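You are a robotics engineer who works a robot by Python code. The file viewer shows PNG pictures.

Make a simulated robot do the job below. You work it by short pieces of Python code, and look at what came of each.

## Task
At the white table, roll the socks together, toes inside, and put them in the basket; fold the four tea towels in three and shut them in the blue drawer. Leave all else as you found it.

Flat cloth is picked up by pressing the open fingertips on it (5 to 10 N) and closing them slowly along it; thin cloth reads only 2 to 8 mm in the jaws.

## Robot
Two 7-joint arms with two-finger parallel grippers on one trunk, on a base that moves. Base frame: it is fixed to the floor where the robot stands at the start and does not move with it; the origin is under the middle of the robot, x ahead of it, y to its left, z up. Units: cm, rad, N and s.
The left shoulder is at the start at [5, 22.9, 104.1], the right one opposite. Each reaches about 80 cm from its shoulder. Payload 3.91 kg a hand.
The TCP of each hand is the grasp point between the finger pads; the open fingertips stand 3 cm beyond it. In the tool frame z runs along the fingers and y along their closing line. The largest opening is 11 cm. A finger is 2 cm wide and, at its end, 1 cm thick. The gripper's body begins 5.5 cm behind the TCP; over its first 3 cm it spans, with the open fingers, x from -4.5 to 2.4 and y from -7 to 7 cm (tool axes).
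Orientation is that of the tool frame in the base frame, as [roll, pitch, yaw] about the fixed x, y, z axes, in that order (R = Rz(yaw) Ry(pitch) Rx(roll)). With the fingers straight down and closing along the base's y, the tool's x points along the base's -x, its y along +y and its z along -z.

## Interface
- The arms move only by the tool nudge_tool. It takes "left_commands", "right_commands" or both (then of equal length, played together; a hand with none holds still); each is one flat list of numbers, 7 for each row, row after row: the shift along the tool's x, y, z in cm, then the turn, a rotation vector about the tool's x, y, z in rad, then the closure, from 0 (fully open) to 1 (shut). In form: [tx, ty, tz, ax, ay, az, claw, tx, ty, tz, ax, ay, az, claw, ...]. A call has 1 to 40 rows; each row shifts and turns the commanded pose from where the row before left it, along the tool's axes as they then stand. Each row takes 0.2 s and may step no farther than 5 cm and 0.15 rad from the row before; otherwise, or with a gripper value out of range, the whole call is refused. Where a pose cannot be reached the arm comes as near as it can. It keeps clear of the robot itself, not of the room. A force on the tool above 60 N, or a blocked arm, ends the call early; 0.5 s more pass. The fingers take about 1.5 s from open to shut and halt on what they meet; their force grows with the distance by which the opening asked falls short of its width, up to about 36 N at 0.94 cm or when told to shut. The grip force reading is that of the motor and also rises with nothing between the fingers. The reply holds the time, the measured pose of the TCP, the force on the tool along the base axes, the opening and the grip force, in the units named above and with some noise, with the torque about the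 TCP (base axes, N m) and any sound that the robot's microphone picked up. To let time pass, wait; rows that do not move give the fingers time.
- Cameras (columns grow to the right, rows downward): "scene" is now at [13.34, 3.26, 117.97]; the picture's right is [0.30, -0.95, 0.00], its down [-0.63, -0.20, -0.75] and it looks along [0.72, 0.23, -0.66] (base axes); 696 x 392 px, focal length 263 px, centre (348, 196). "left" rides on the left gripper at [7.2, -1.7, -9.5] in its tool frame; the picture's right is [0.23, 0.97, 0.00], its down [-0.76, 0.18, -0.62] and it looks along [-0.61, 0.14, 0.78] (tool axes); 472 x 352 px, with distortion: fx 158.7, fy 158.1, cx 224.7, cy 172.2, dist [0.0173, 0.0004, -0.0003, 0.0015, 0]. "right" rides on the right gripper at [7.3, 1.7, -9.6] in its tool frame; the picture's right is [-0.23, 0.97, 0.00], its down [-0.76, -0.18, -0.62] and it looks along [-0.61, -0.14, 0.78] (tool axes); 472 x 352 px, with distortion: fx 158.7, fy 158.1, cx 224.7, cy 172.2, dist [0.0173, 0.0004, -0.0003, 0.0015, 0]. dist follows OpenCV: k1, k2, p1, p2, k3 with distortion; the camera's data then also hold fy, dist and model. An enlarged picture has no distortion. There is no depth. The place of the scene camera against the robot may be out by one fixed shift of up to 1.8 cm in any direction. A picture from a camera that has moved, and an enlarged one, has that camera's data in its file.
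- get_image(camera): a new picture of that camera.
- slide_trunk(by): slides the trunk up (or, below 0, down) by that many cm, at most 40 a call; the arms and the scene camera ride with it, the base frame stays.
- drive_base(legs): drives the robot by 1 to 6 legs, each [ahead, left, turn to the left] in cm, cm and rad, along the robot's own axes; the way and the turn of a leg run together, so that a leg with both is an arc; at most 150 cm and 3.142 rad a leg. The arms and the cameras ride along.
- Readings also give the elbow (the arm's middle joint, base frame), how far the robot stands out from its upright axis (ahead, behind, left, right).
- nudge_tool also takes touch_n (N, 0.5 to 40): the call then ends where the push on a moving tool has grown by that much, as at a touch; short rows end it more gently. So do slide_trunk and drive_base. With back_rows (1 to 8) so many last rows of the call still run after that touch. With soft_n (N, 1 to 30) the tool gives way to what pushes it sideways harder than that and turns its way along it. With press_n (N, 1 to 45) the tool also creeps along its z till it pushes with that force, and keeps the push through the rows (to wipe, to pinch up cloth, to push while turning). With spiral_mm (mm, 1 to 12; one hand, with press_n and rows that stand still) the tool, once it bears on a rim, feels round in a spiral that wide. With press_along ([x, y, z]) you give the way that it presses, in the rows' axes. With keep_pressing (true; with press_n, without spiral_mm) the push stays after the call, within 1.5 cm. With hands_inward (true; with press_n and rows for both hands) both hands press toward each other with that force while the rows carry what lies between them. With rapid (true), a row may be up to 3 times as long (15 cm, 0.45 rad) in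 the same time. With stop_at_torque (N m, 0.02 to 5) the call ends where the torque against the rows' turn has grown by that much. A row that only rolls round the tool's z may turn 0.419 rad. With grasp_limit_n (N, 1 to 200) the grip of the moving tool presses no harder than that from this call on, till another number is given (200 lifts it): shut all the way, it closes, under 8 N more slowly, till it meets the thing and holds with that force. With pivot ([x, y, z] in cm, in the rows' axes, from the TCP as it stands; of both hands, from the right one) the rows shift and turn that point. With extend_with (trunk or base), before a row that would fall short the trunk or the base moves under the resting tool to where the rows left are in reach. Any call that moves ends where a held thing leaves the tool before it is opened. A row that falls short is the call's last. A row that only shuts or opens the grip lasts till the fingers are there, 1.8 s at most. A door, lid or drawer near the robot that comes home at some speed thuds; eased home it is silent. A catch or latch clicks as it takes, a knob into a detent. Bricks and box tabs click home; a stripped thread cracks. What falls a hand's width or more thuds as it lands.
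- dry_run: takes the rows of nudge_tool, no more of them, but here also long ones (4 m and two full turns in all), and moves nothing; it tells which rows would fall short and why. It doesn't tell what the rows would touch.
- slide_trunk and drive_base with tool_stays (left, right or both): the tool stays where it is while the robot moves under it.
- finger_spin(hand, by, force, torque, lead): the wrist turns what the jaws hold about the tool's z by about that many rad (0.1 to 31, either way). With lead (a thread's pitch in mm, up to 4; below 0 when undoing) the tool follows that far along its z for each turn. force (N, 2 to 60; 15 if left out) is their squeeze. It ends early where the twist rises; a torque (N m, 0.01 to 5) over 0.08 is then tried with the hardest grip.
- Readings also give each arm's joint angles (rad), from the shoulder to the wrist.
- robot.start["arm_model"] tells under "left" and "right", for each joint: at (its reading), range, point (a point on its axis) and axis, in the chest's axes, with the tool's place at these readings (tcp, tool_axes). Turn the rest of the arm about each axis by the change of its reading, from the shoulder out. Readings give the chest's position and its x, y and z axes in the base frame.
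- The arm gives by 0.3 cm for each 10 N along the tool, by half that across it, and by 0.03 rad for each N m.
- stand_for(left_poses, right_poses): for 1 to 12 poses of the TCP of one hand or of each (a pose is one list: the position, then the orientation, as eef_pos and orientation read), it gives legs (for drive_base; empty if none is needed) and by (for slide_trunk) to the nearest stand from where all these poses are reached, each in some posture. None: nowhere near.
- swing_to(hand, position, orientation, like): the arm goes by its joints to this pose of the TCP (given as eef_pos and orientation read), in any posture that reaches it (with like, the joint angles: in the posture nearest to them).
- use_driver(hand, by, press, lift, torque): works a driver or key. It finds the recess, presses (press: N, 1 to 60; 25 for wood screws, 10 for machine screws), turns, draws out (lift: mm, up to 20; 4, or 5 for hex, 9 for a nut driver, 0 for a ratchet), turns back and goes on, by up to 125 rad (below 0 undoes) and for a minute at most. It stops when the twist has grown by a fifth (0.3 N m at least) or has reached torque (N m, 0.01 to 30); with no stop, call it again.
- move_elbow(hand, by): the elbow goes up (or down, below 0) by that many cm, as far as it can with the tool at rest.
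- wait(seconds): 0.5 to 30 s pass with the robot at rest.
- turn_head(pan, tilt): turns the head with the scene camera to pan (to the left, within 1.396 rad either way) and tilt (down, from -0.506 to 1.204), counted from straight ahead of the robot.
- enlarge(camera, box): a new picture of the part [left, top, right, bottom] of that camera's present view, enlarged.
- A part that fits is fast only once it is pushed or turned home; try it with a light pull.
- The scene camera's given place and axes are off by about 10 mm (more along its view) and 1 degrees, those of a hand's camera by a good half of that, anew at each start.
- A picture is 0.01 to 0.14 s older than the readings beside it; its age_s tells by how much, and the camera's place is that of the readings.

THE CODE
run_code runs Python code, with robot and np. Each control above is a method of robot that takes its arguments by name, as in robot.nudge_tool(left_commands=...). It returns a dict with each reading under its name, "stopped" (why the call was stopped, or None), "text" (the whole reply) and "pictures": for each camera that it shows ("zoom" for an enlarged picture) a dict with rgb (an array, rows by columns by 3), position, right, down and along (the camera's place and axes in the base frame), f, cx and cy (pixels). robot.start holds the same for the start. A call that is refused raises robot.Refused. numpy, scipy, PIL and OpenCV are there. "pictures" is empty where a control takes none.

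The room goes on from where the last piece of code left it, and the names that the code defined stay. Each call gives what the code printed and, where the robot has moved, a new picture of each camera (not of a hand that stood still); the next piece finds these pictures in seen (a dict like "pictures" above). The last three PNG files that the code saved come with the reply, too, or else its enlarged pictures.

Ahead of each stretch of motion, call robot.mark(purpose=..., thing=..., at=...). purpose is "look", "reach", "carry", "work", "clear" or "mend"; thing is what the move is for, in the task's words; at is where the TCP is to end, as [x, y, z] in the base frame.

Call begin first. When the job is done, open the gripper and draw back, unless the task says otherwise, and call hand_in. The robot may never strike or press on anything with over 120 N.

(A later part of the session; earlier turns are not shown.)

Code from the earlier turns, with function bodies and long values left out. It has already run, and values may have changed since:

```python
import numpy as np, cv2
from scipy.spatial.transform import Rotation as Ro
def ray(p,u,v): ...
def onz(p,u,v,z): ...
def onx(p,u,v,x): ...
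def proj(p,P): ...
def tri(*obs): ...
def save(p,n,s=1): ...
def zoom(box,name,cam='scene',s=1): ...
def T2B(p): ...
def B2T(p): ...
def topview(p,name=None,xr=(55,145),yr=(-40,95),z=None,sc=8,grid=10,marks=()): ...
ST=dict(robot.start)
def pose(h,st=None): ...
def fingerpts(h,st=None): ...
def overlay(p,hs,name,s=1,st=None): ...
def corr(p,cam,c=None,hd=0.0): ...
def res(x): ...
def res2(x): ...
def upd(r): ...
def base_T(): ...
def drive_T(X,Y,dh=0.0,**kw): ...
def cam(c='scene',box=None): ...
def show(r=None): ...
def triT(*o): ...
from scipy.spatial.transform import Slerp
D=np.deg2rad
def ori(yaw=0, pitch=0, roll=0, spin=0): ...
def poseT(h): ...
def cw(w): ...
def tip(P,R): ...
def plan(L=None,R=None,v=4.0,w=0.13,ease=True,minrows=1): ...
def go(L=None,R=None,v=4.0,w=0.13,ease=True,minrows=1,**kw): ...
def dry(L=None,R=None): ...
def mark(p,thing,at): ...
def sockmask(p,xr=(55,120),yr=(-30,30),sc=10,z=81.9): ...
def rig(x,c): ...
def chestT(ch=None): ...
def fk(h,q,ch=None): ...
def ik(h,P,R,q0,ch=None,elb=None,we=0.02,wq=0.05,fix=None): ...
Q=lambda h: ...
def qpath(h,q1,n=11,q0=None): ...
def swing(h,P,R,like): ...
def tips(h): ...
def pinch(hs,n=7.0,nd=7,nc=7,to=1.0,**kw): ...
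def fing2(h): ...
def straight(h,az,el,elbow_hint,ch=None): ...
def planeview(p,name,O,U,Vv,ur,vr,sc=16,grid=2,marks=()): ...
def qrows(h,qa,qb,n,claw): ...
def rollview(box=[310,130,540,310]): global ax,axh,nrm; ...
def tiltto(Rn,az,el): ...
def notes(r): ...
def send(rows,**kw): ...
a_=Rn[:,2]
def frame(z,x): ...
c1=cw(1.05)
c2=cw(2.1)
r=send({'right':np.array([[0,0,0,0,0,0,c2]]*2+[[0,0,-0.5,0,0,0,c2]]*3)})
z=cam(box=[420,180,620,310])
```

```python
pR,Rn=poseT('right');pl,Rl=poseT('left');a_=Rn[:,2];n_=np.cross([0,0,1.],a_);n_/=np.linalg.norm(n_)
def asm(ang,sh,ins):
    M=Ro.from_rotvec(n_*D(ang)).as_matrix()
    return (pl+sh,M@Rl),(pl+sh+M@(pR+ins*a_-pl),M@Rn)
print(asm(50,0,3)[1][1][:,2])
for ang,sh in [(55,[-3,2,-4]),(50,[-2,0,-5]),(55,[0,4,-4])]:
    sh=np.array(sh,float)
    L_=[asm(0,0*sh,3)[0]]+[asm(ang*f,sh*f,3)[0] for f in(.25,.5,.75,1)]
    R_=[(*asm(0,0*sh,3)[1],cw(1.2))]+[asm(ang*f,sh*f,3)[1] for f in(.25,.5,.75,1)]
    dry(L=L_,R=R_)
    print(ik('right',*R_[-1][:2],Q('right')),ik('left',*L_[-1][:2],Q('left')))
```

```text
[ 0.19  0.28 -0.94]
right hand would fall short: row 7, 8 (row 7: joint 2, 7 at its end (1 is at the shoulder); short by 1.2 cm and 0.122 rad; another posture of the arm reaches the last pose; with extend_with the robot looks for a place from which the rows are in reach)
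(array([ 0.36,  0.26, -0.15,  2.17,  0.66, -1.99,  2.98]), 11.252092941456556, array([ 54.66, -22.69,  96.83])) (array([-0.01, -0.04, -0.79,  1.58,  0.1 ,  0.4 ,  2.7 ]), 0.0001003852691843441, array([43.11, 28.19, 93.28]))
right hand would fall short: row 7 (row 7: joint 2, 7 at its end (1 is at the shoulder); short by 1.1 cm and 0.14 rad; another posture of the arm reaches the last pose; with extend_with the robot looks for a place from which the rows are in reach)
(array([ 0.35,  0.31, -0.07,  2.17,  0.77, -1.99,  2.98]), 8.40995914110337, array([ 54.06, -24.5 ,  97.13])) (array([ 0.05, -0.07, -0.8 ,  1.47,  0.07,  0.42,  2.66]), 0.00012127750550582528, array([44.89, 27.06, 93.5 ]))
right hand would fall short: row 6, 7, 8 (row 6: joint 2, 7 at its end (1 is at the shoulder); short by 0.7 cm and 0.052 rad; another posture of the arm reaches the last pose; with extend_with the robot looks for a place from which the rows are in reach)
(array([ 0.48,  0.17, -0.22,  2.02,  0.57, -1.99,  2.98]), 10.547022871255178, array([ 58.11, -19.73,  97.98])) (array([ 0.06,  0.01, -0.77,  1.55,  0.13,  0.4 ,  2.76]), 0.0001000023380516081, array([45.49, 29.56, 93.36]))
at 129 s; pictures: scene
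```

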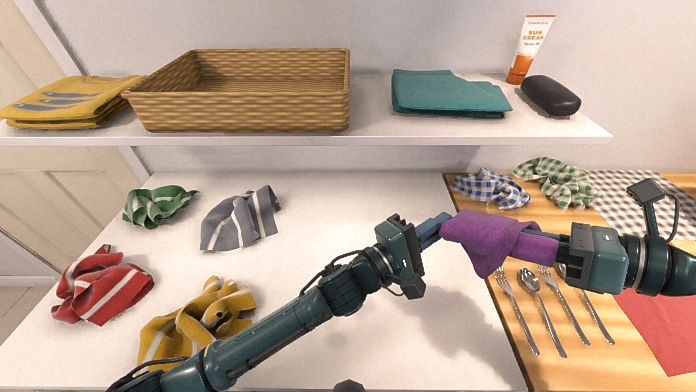

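```python
show()
def asm(ang,sh,ins,us=0,yaw=0):
    M=Ro.from_euler('z',D(yaw)).as_matrix()@Ro.from_rotvec(n_*D(ang)).as_matrix()
    return (pl+sh,M@Rl),(pl+sh+M@(pR+ins*a_-pl),M@Rn@Ro.from_euler('z',D(-us)).as_matrix())
for ang,sh,us,yw in [(55,[-1,0,-4],30,0),(55,[-1,0,-4],20,15),(55,[0,0,-4],30,20),(55,[0,-3,-4],40,10)]:
    sh=np.array(sh,float)
    L_=[asm(0,0*sh,3)[0]]+[asm(ang*f,sh*f,3,us*f,yw*f)[0] for f in(.25,.5,.75,1)]+[None,None]
    R_=[(*asm(0,0*sh,3)[1],cw(1.2))]+[asm(ang*f,sh*f,3,us*f,yw*f)[1] for f in(.25,.5,.75,1)]+[asm(ang,sh,6,us,yw)[1],asm(ang,sh,-5,us,yw)[1]]
    print(ang,sh,us,yw);dry(L=L_,R=R_)
    print(ik('right',*R_[4][:2],Q('right')),ik('left',*L_[4][:2],Q('left')))
```

```text
left T [ 80.18  -6.69 103.69] z [ 0.52 -0.84  0.14] x [-0.83 -0.46  0.31] w 0.65 g 30.0 F [-0.42  0.82 -5.2 ] 
   q [ 0.41  0.19 -1.03  1.74 -0.21 -0.09  2.55] elb [55.41 35.01 96.5 ]
right T [ 74.23 -16.55 108.43] z [ 0.53  0.77 -0.34] x [0.49 0.04 0.87] w 2.04 g 0.1 F [-0.79  0.59 -0.5 ] 
   q [-0.17  0.52  0.46  2.29  1.58 -1.32  2.83] elb [ 39.34 -31.17  97.81]
t 128.4 base (array([36.78,  8.05]), -0.001630448762846154) chest 124.22
55 [-1.  0. -4.] 30 0
every row is in reach
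(array([ 0.81,  0.62, -0.52,  2.07,  1.19, -1.99,  2.98]), 1.9104013249895733, array([ 61.97, -32.26, 107.62])) (array([ 0.05, -0.1 , -0.79,  1.47,  0.1 ,  0.42,  2.7 ]), 0.00012020618165606266, array([45.14, 26.2 , 93.64]))
55 [-1.  0. -4.] 20 15
every row is in reach
(array([ 0.88,  0.63, -0.57,  2.03,  1.29, -1.99,  2.98]), 0.050046146084526, array([ 62.98, -32.42, 109.09])) (array([-0.11, -0.31, -0.65,  1.42,  0.06,  0.5 ,  2.43]), 0.00016197761337952742, array([40.54, 20.02, 95.11]))
55 [ 0.  0. -4.] 30 20
every row is in reach
(array([ 0.9 ,  0.61, -0.58,  1.97,  1.29, -1.99,  2.69]), 0.0002817139523523862, array([ 63.56, -31.98, 109.38])) (array([-0.11, -0.38, -0.61,  1.36,  0.09,  0.55,  2.34]), 0.0001938178478610342, array([40.64, 18.16, 95.86]))
55 [ 0. -3. -4.] 40 10
every row is in reach
(array([ 0.84,  0.68, -0.51,  2.02,  1.28, -1.99,  2.63]), 0.00027909852563337524, array([ 61.73, -33.86, 109.13])) (array([-0.01, -0.33, -0.69,  1.32,  0.07,  0.5 ,  2.49]), 0.00018079120417926594, array([43.38, 19.6 , 95.26]))
at 129 s; pictures: scene
```

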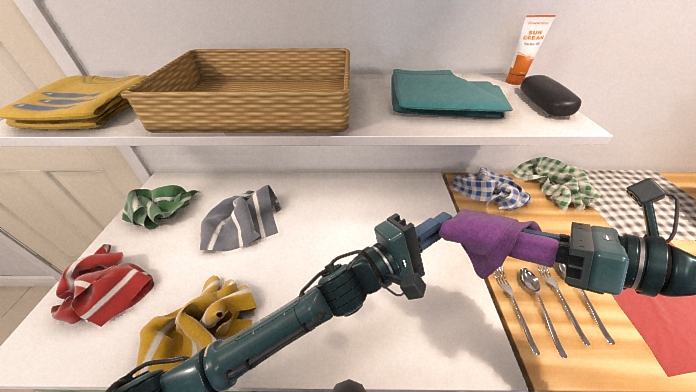

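```python
ang,sh,us,yw=55,np.array([-1.,0,-4]),36,3
L_=[asm(ang*f,sh*f,3,us*f,yw*f)[0] for f in(.25,.5,.75,1)]
R_=[asm(ang*f,sh*f,3,us*f,yw*f)[1] for f in(.25,.5,.75,1)]
mark('mend','sock toe',R_[-1][0])
r=go(R=[(*asm(0,0*sh,3)[1],cw(1.3))],v=0.7)
r=go(L=L_,R=R_,v=1.5,w=0.08);show(r)
z=cam(box=[370,170,570,320]);overlay(z,['right'],'a.png',1.6);save(cam('left'),'b.png',2);save(cam('right'),'c.png',2)
```

```text
  >> right joints allow a turn about the tool's z of: [0.175, -5.76]
  >> left joints allow a turn about the tool's z of: [0.0, -1.047]
  >> right joints allow a turn about the tool's z of: [0.0, -5.934]
left T [79.19 -6.69 99.71] z [ 0.71 -0.57  0.41] x [-0.49  0.02  0.87] w 0.6 g 28.0 F [-0.12  1.67 -5.9 ] 
   q [ 0.24  0.03 -1.06  1.46  0.87  0.57  2.12] elb [50.34 29.96 94.29]
right T [ 78.79  -8.75 108.97] z [ 0.14  0.22 -0.97] x [0.29 0.92 0.25] w 1.15 g 0.1 F [-0.05  0.22  0.3 ] 
   q [ 0.96  0.73 -0.71  2.08  1.33 -1.87  2.97] elb [ 62.61 -34.86 111.79]
t 134.7 base (array([36.78,  8.05]), -0.001630448762846154) chest 124.21
at 135 s; pictures: scene, right, left, a.png, b.png, c.png
```

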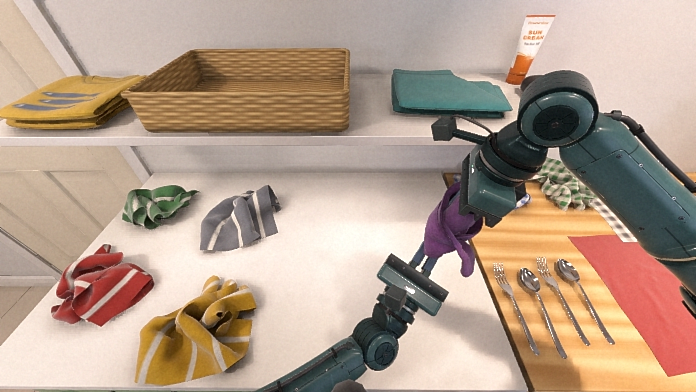

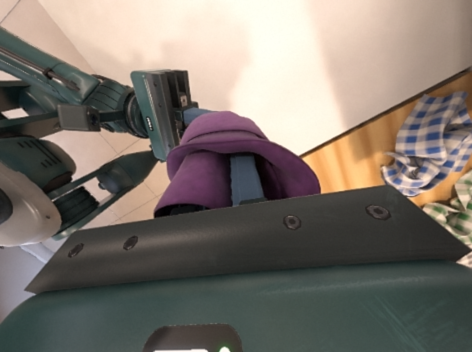

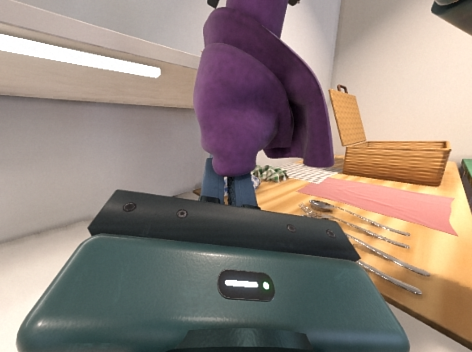

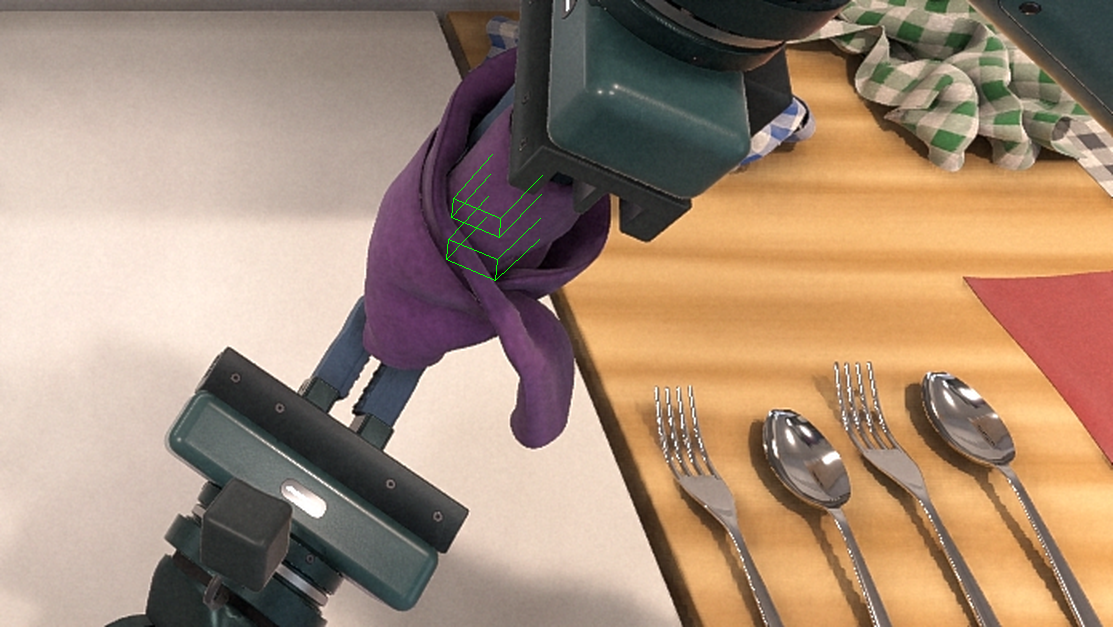

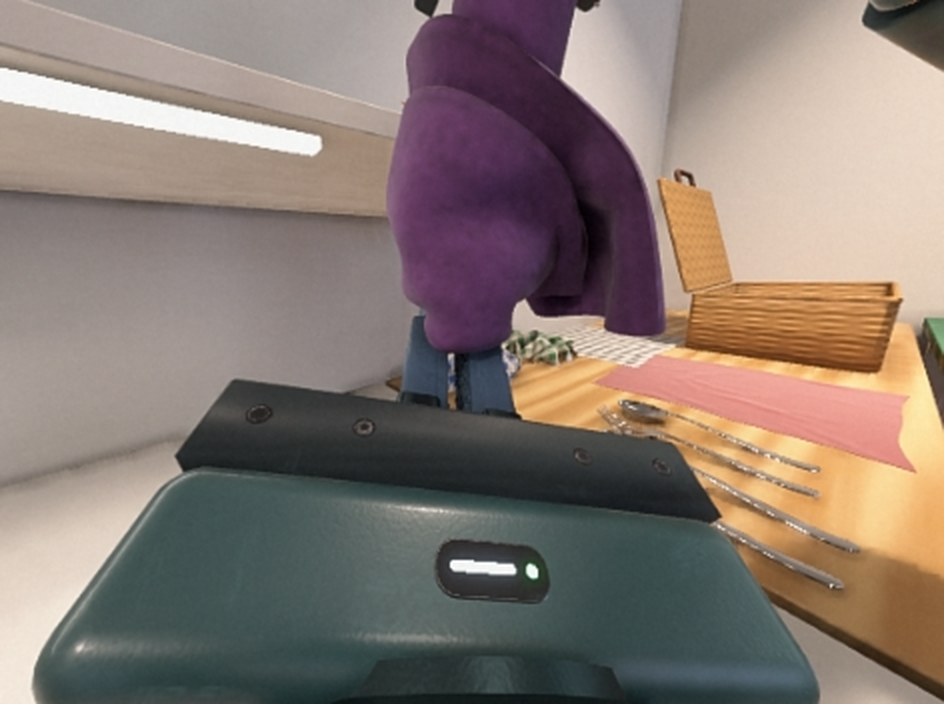

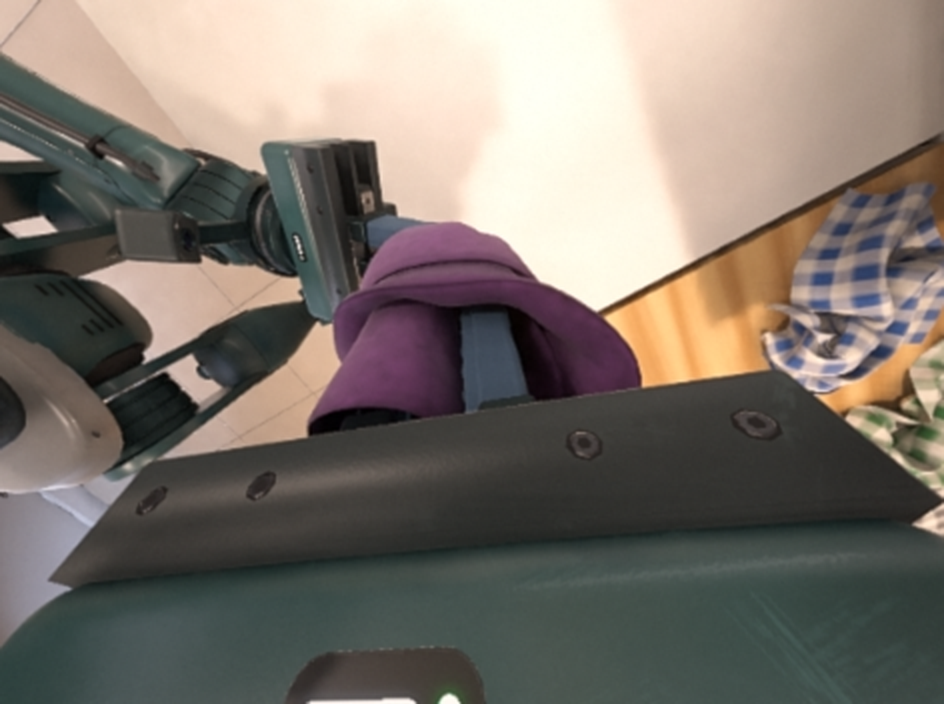

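```python
c3=cw(1.8)
mark('mend','sock toe',poseT('right')[0]-4*poseT('right')[1][:,2])
r=send({'right':np.array([[0,0,0,0,0,0,c3]]+[[0,0,-0.8,0,0,0,c3]]*5)});show(r)
z=cam(box=[380,160,560,300]);overlay(z,['right'],'a.png',1.6);save(cam('left'),'b.png',2);save(cam('right'),'c.png',2)
```

```text
>> right joints allow a turn about the tool's z of: [0.0, -5.934]
left T [79.17 -6.69 99.69] z [ 0.71 -0.57  0.41] x [-0.49  0.02  0.87] w 0.6 g 28.2 F [-0.17  1.48 -6.  ] 
   q [ 0.24  0.03 -1.06  1.46  0.87  0.56  2.12] elb [50.31 29.83 94.21]
right T [ 78.23  -9.54 112.83] z [ 0.14  0.23 -0.96] x [0.3  0.92 0.26] w 1.85 g 0.1 F [-0.05  0.22  0.2 ] 
   q [ 1.09  0.78 -0.73  2.09  1.46 -1.88  3.01] elb [ 63.17 -35.91 114.91]
t 141.7 base (array([36.78,  8.05]), -0.001630448762846154) chest 124.19
at 142 s; pictures: scene, right, a.png, b.png, c.png
```

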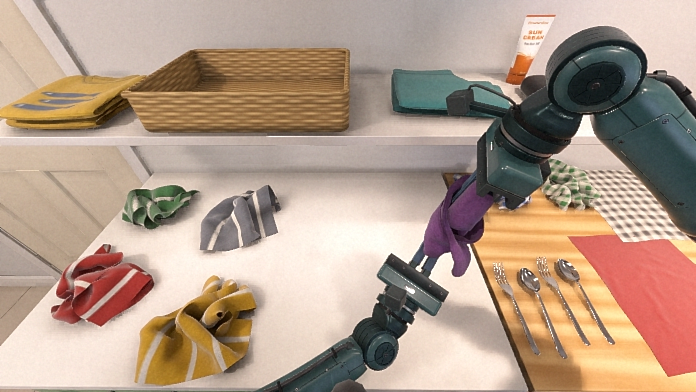

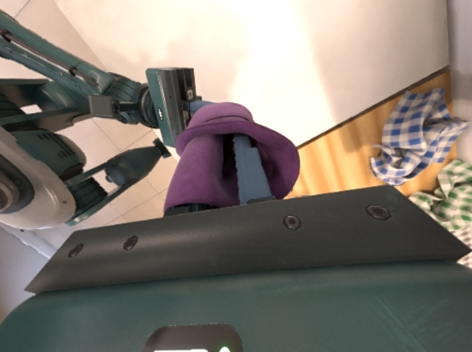

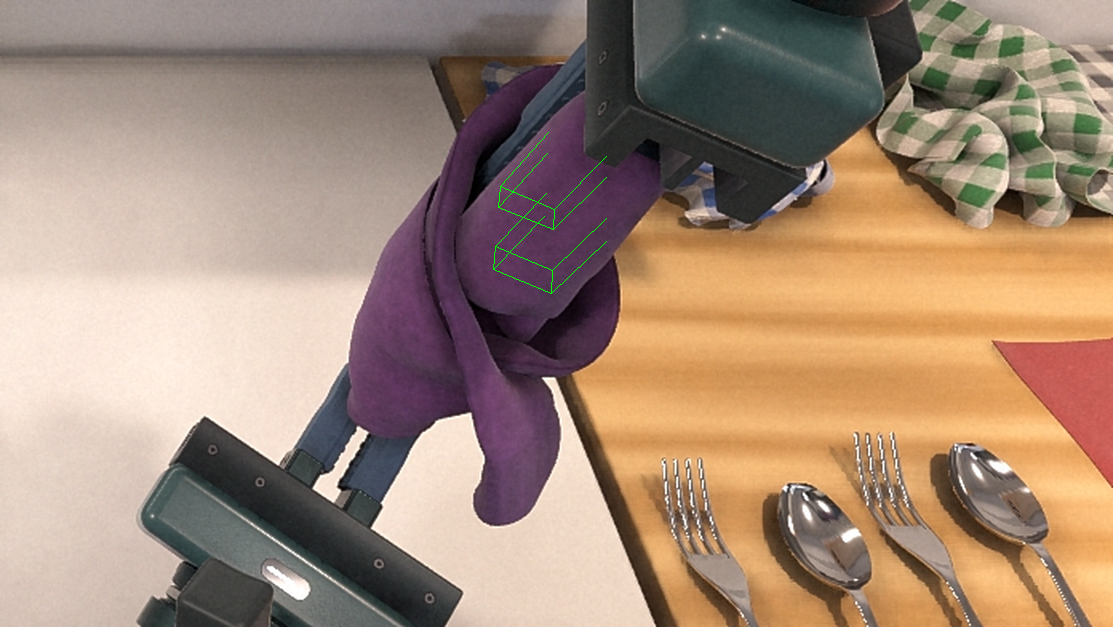

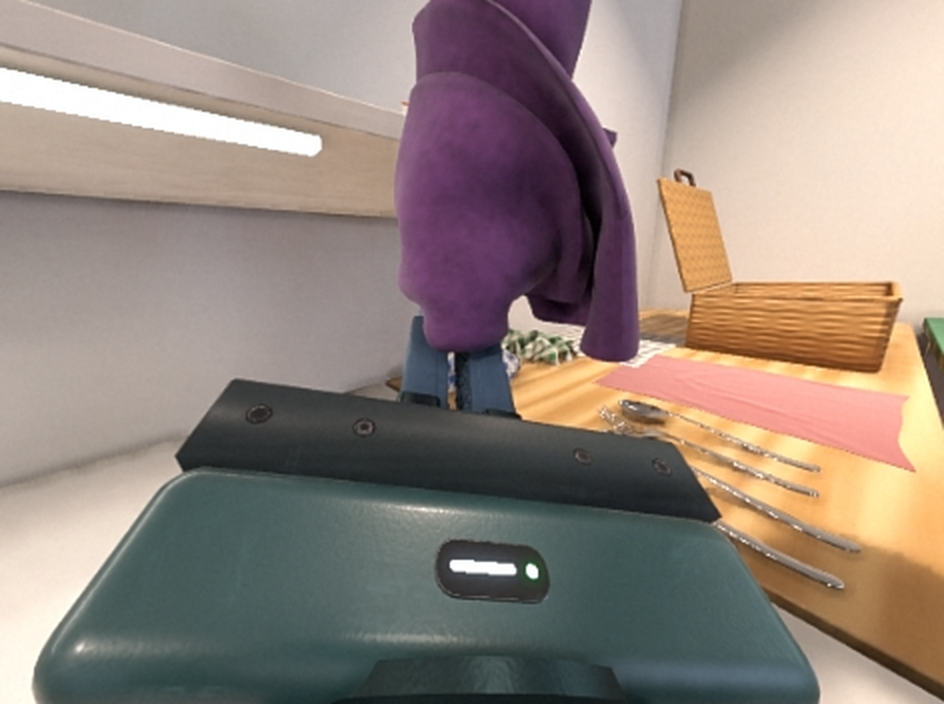

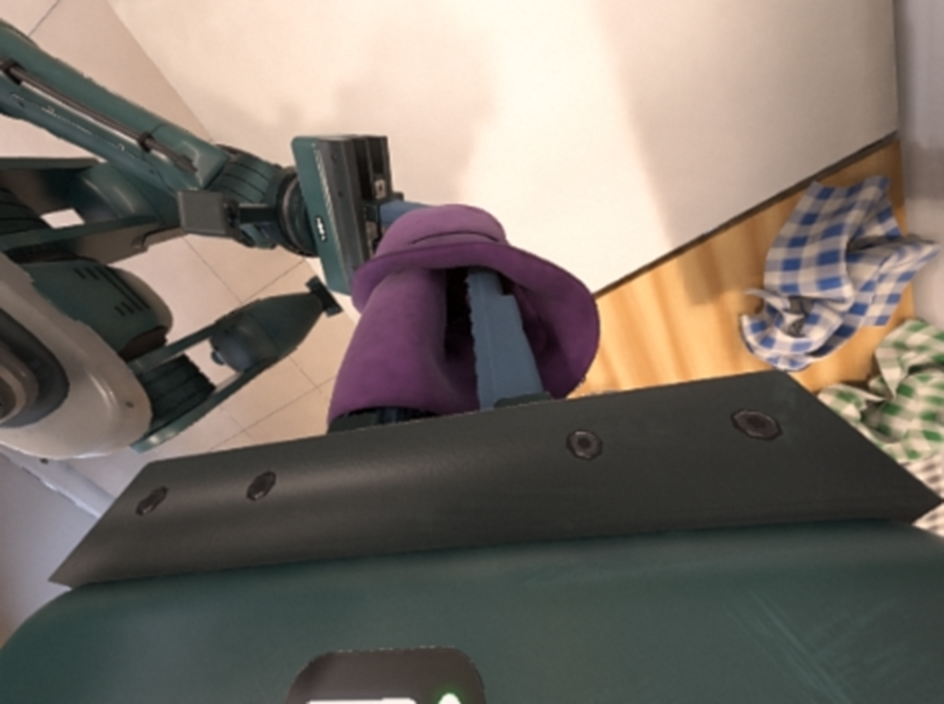

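```python
save(cam('right',box=[150,100,310,230]),'a.png',2.2);save(cam(box=[440,165,510,235]),'b.png',1.5)
```

```text
at 142 s; pictures: a.png, b.png
```

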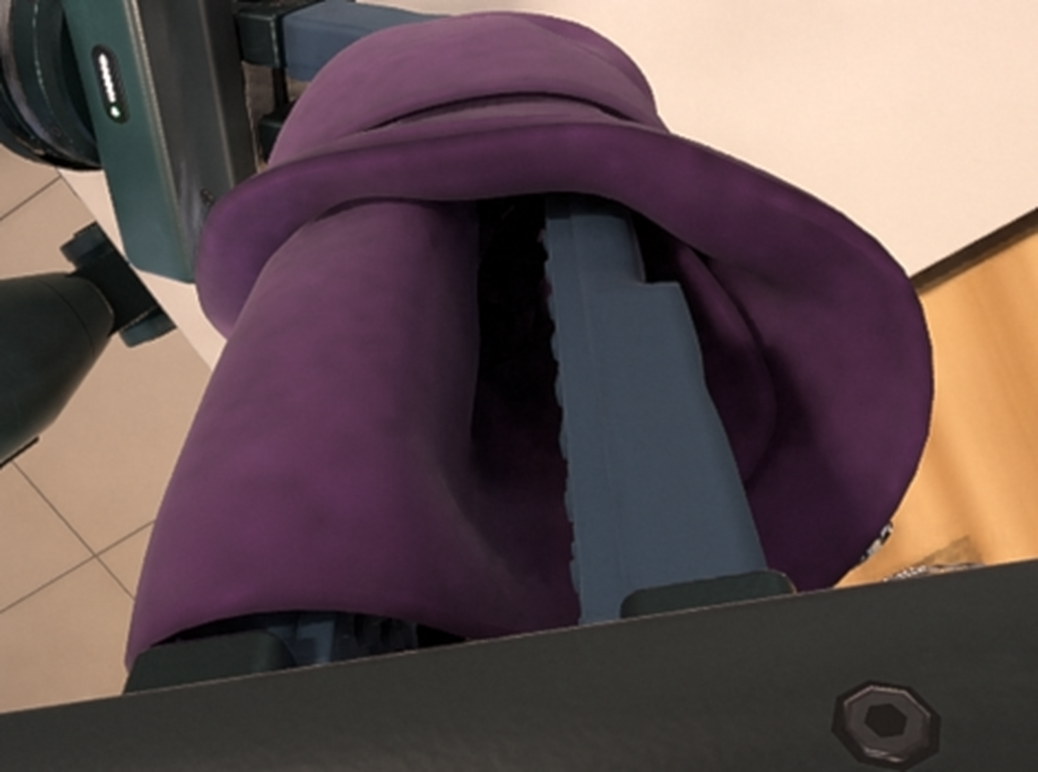

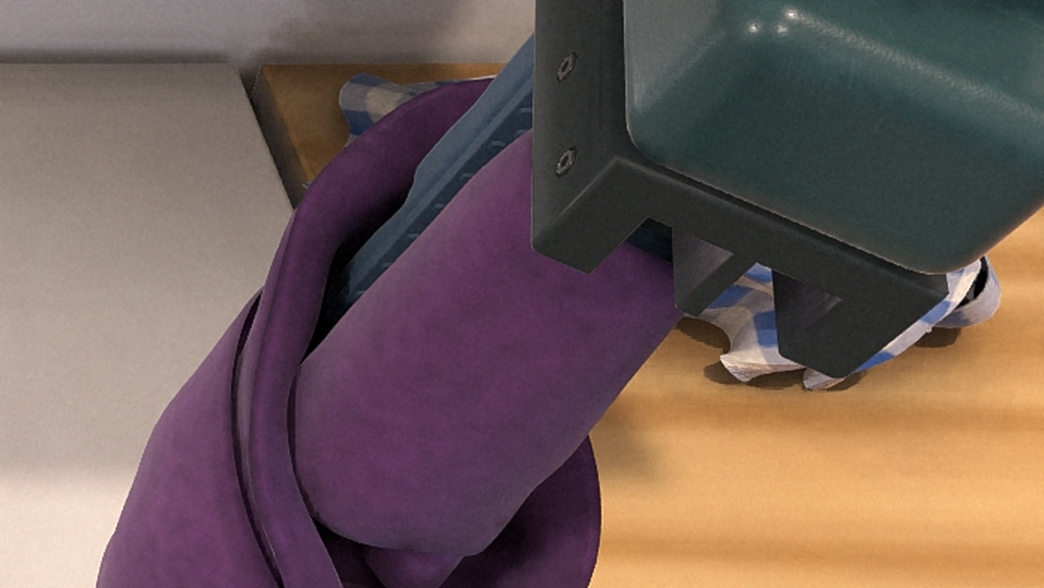

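```python
c4=cw(6)
mark('mend','sock toe',poseT('right')[0]-4*poseT('right')[1][:,2])
r=send({'right':np.array([[0,0,0,0,0,0,cw(4)],[0,0,0,0,0,0,c4]]+[[0,0,-1,0,0,-0.02,c4]]*4)});show(r)
z=cam(box=[380,140,580,300]);save(z,'a.png',1.6);save(cam('left'),'b.png',2);save(cam('right'),'c.png',2)
```

```text
>> right joints allow a turn about the tool's z of: [0.0, -5.934]
left T [79.17 -6.69 99.69] z [ 0.71 -0.57  0.41] x [-0.49  0.02  0.87] w 0.6 g 28.5 F [-0.27  1.5  -6.  ] 
   q [ 0.24  0.03 -1.06  1.46  0.87  0.56  2.12] elb [50.21 29.87 94.21]
right T [ 77.6  -10.48 116.71] z [ 0.14  0.22 -0.96] x [0.22 0.94 0.25] w 6.02 g 0.0 F [-0.2   0.46 -0.2 ] 
   q [ 1.26  0.85 -0.81  2.07  1.6  -1.86  2.96] elb [ 63.19 -37.27 118.99]
t 153.2 base (array([36.78,  8.05]), -0.001630448762846154) chest 124.13
at 154 s; pictures: scene, right, a.png, b.png, c.png
```

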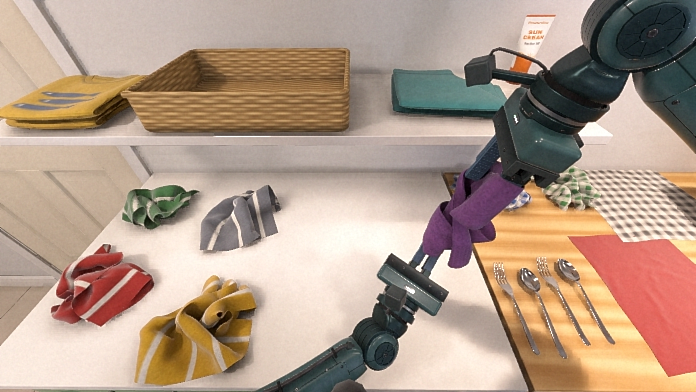

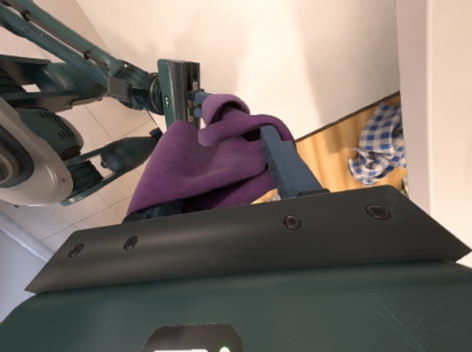

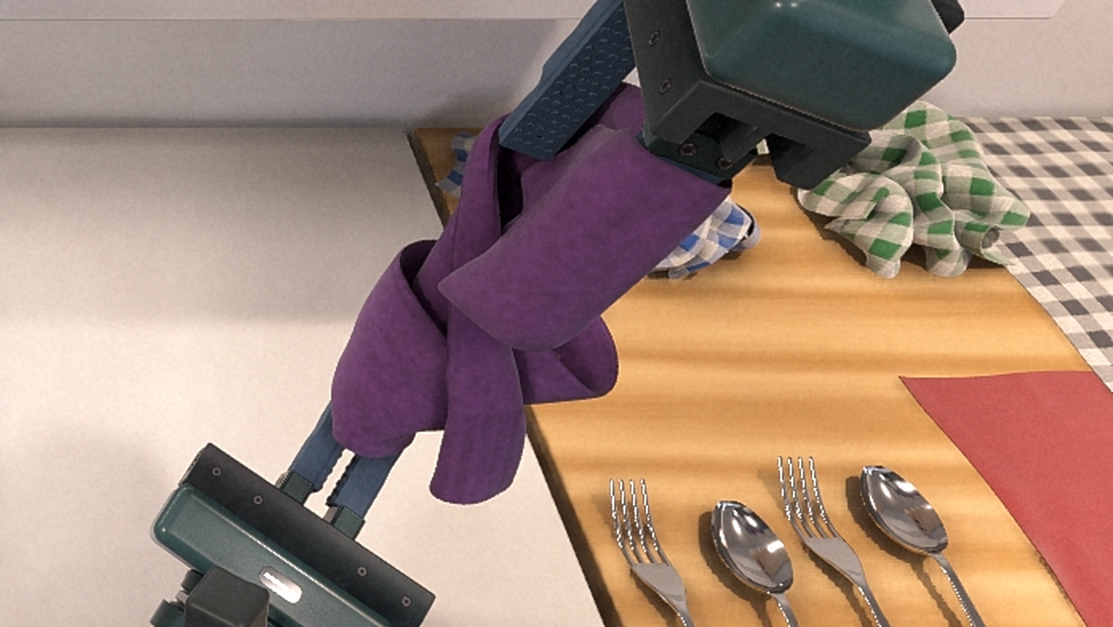

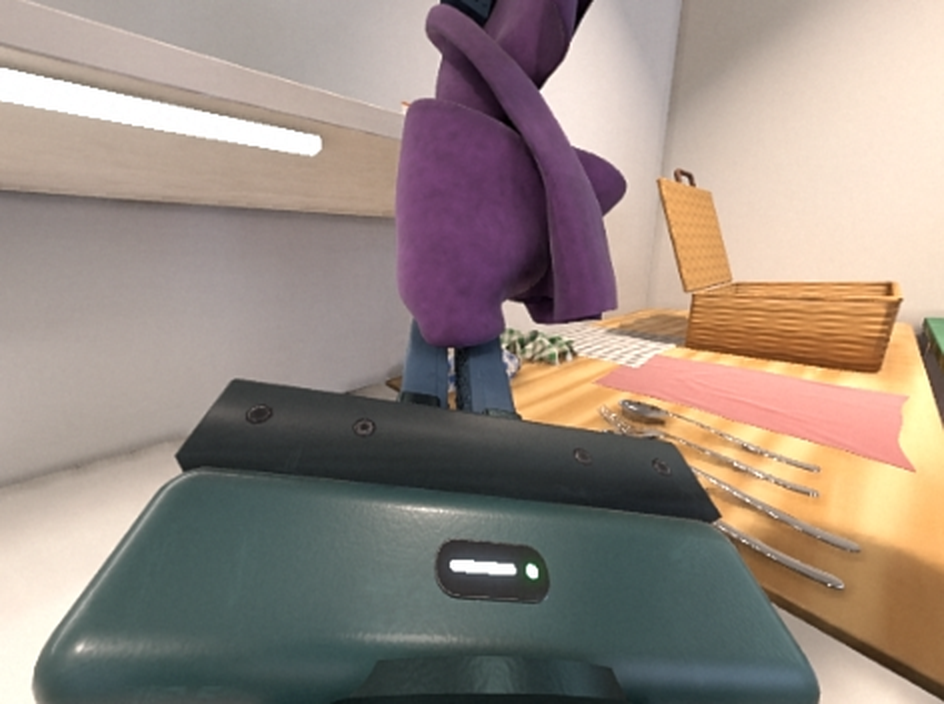

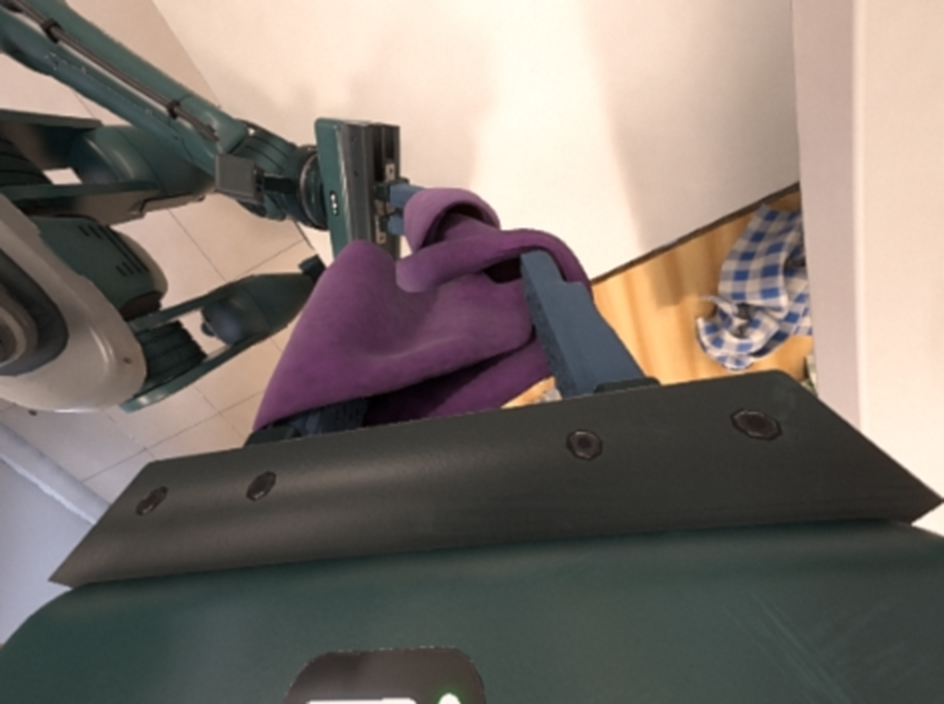

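```python
mark('mend','socks',[78,12,87])
r=send({'right':np.array([[0,0,0,0,0,0,1.]])});print(ST['right_width'],ST['right_grasp_force'])
pl,Rl=poseT('left')
Rd=ori(-35,35,0,180);print(Rd)
Rm=Slerp([0,1],Ro.from_matrix([Rl,Rd]))(0.45).as_matrix()
L_=[([78,4,98],Rm),(tip([78,15,85],Rd),Rd)]
d=dry(L=L_)
if 'every row' in d['text']:
    r=go(L=L_,v=2.2,w=0.1);show(r)
    save(cam(),'a.png',1.8);save(cam('left'),'b.png',2);save(cam('right'),'c.png',2)
```

```text
>> left_mean force: [-0.61, 1.45, -6.03]
  >> right_mean force: [-0.14, 0.46, -0.03]
  >> right joints allow a turn about the tool's z of: [0.0, -5.934]
0.1 0.1
[[ 0.67 -0.57  0.47]
 [-0.47 -0.82 -0.33]
 [ 0.57  0.   -0.82]]
left hand would fall short: row 7, 8, 9, 10 (row 7: joint 5 at its end (1 is at the shoulder); short by 1.7 cm and 0.105 rad; another posture of the arm reaches the last pose; with extend_with the robot looks for a place from which the rows are in reach)
at 158 s; pictures: scene, right
```

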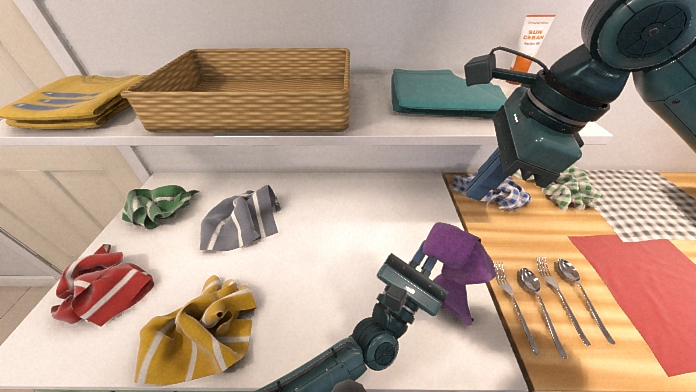

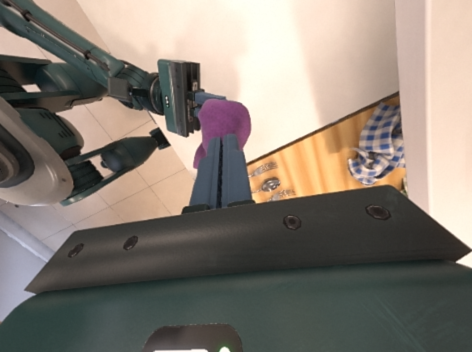

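```python
show()
save(cam(box=[380,200,540,340]),'a.png',2);save(cam('left'),'b.png',2);save(cam('right',box=[150,60,290,200]),'c.png',2)
```

```text
left T [79.17 -6.69 99.7 ] z [ 0.71 -0.57  0.41] x [-0.49  0.02  0.87] w 0.6 g 28.3 F [-0.27  1.5  -6.1 ] 
   q [ 0.24  0.03 -1.06  1.46  0.87  0.56  2.12] elb [50.21 29.87 94.21]
right T [ 77.63 -10.45 116.75] z [ 0.14  0.23 -0.96] x [0.22 0.94 0.25] w 0.1 g 0.1 F [-0.1   0.44  0.1 ] 
   q [ 1.26  0.85 -0.81  2.07  1.6  -1.87  2.96] elb [ 63.19 -37.27 118.99]
t 157.7 base (array([36.78,  8.05]), -0.001630448762846154) chest 124.14
at 158 s; pictures: a.png, b.png, c.png
```

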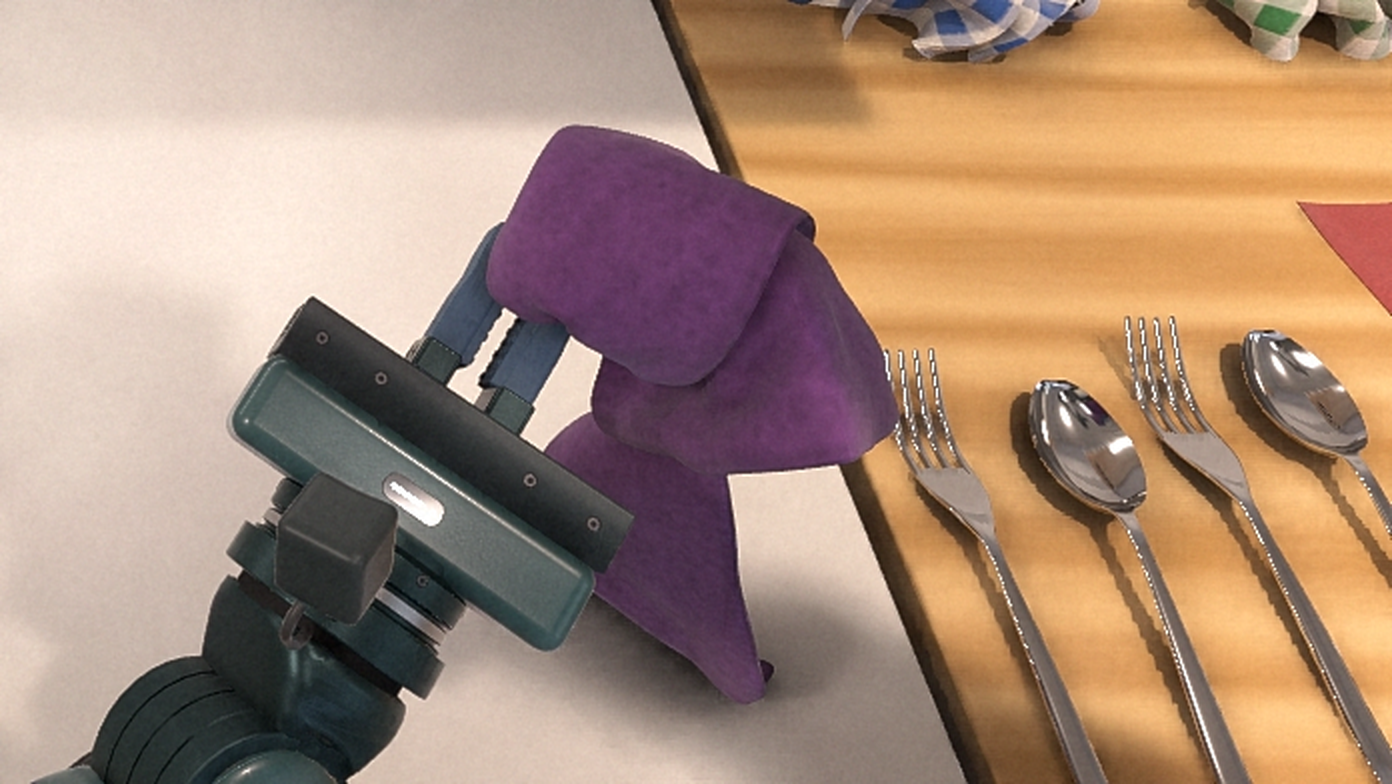

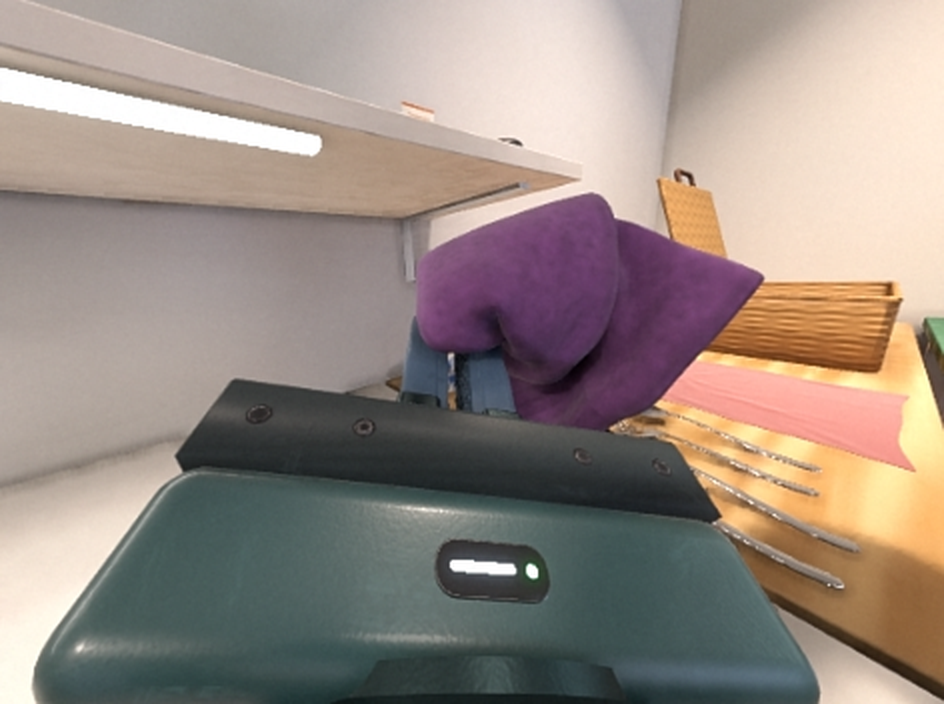

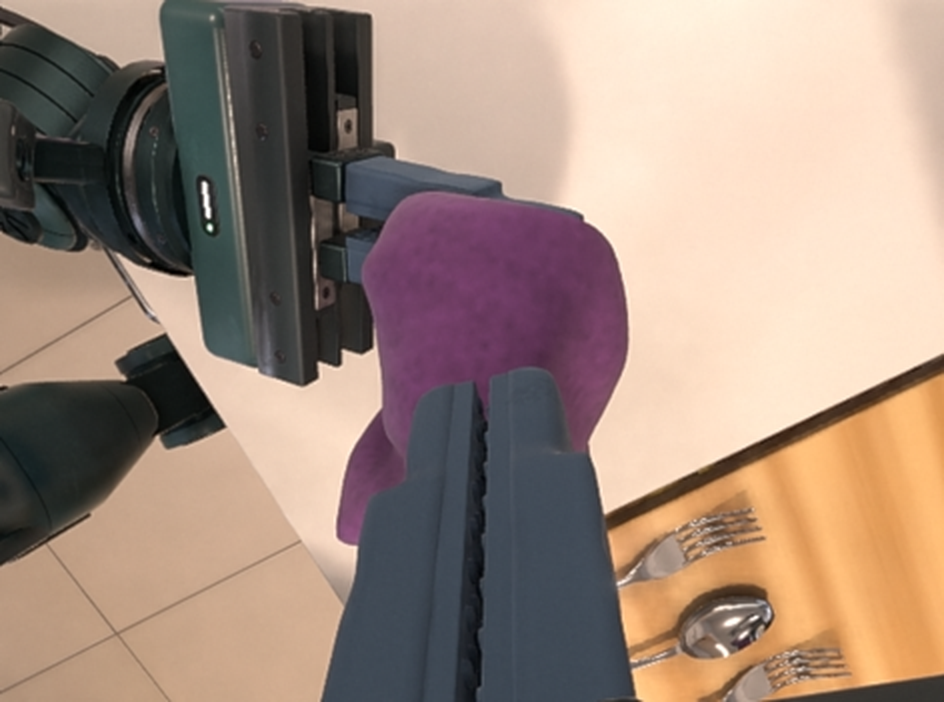

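```python
Rd=ori(-35,40,0,180)
q1,e,el=ik('left',tip([79,15,85.5],Rd),Rd,np.array([0.5,0.4,-1.0,1.6,0.6,-0.5,2.5]),elb=np.array([55,45,102]));print(q1,e,el)
qpath('left',q1,6)
rw=qrows('left',Q('left'),q1,14,1.);print(np.linalg.norm(rw[:,3:6],axis=1).max(),np.linalg.norm(rw[:,:3],axis=1).max())
print(robot.dry_run(left_commands=rw.ravel().tolist())['text'])
```

```text
[-0.08  0.17 -0.39  2.08  0.25 -1.25  2.98] 0.010628405032793439 [41.45 35.33 93.41]
0.0 tcp [79.16 -6.71 99.72] z [ 0.71 -0.57  0.41] wr [65.69  4.15 91.86] el [50.29 29.87 94.19]
0.2 tcp [79.49 -6.4  98.69] z [ 0.66 -0.71  0.24] wr [66.86  7.03 94.08] el [48.6  30.91 93.77]
0.4 tcp [79.87 -4.09 96.44] z [ 0.64 -0.77  0.01] wr [67.78 10.56 96.18] el [46.86 31.99 93.47]
0.6 tcp [80.07  0.5  93.35] z [ 0.62 -0.74 -0.26] wr [68.26 14.57 98.2 ] el [45.09 33.08 93.3 ]
0.8 tcp [79.5   7.39 90.16] z [ 0.6  -0.6  -0.53] wr [ 68.17  18.84 100.23] el [43.28 34.2  93.28]
1.0 tcp [77.43 16.11 87.8 ] z [ 0.53 -0.37 -0.77] wr [ 67.42  23.12 102.36] el [41.45 35.33 93.41]
0.141408588127389 3.4737076030062997
left hand would fall short: row 13, 14 (row 13: joint 3, 5 at its end (1 is at the shoulder); short by 2.9 cm and 0.14 rad; another posture of the arm reaches the last pose; with extend_with the robot looks for a place from which the rows are in reach)
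at 158 s; pictures: scene
```

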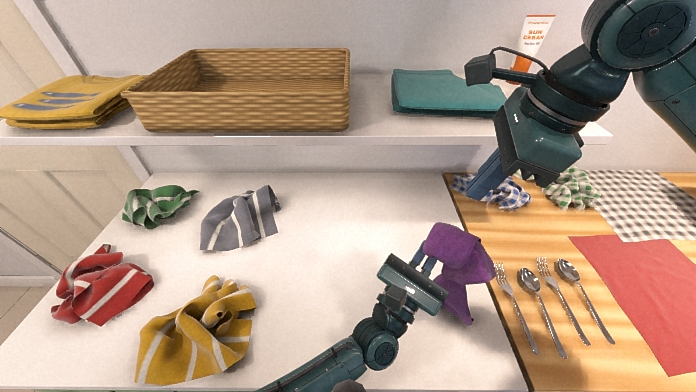

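```python
Rd=ori(75,0,-35);Pd=tip([79,12,90],Rd)
q1,e,el=ik('left',Pd,Rd,np.array([0.8,0.4,-1.2,1.6,0.8,-0.9,2.2]),elb=np.array([62,45,105]));print(q1,e,el)
qpath('left',q1,6)
mark('mend','socks',Pd)
try:
    r=swing('left',Pd,Rd,q1);show(r)
except robot.Refused as ex: print('refused',ex)
save(cam(box=[250,200,540,380]),'a.png',1.8);save(cam('left'),'b.png',2)
```

```text
[ 0.79  0.53 -1.36  2.12  0.32 -1.49  2.75] 0.0002245388537309524 [ 62.07  44.79 104.9 ]
0.0 tcp [79.16 -6.71 99.72] z [ 0.71 -0.57  0.41] wr [65.69  4.15 91.86] el [50.29 29.87 94.19]
0.2 tcp [76.48 -9.91 99.18] z [ 0.48 -0.85  0.2 ] wr [67.29  6.26 95.31] el [53.43 32.94 95.3 ]
0.4 tcp [74.32 -9.36 96.13] z [ 0.33 -0.94 -0.14] wr [68.11  8.41 98.73] el [56.29 36.   97.  ]
0.6 tcp [74.01 -4.87 92.64] z [ 0.3  -0.82 -0.49] wr [ 68.24  10.62 102.01] el [58.74 39.01 99.24]
0.8 tcp [75.45  2.84 90.95] z [ 0.4  -0.53 -0.75] wr [ 67.78  12.91 105.12] el [ 60.7   41.95 101.91]
1.0 tcp [77.34 12.45 92.46] z [ 0.55 -0.15 -0.82] wr [ 66.81  15.26 108.02] el [ 62.07  44.79 104.9 ]
left T [77.37 12.47 92.45] z [ 0.56 -0.15 -0.82] x [-0.26 -0.97  0.  ] w 0.58 g 27.0 F [ 0.22  0.05 -1.8 ] 
   q [ 0.72  0.52 -1.29  2.12  0.29 -1.5   2.7 ] elb [ 60.94  44.51 103.6 ]
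right T [ 77.62 -10.45 116.72] z [ 0.14  0.23 -0.96] x [0.22 0.94 0.25] w 0.1 g 0.1 F [0.21 0.46 0.1 ] 
   q [ 1.26  0.85 -0.81  2.07  1.6  -1.86  2.96] elb [ 63.19 -37.27 118.99]
t 161.1 base (array([36.78,  8.05]), -0.001630448762846154) chest 124.16
at 161 s; pictures: scene, left, a.png, b.png
```

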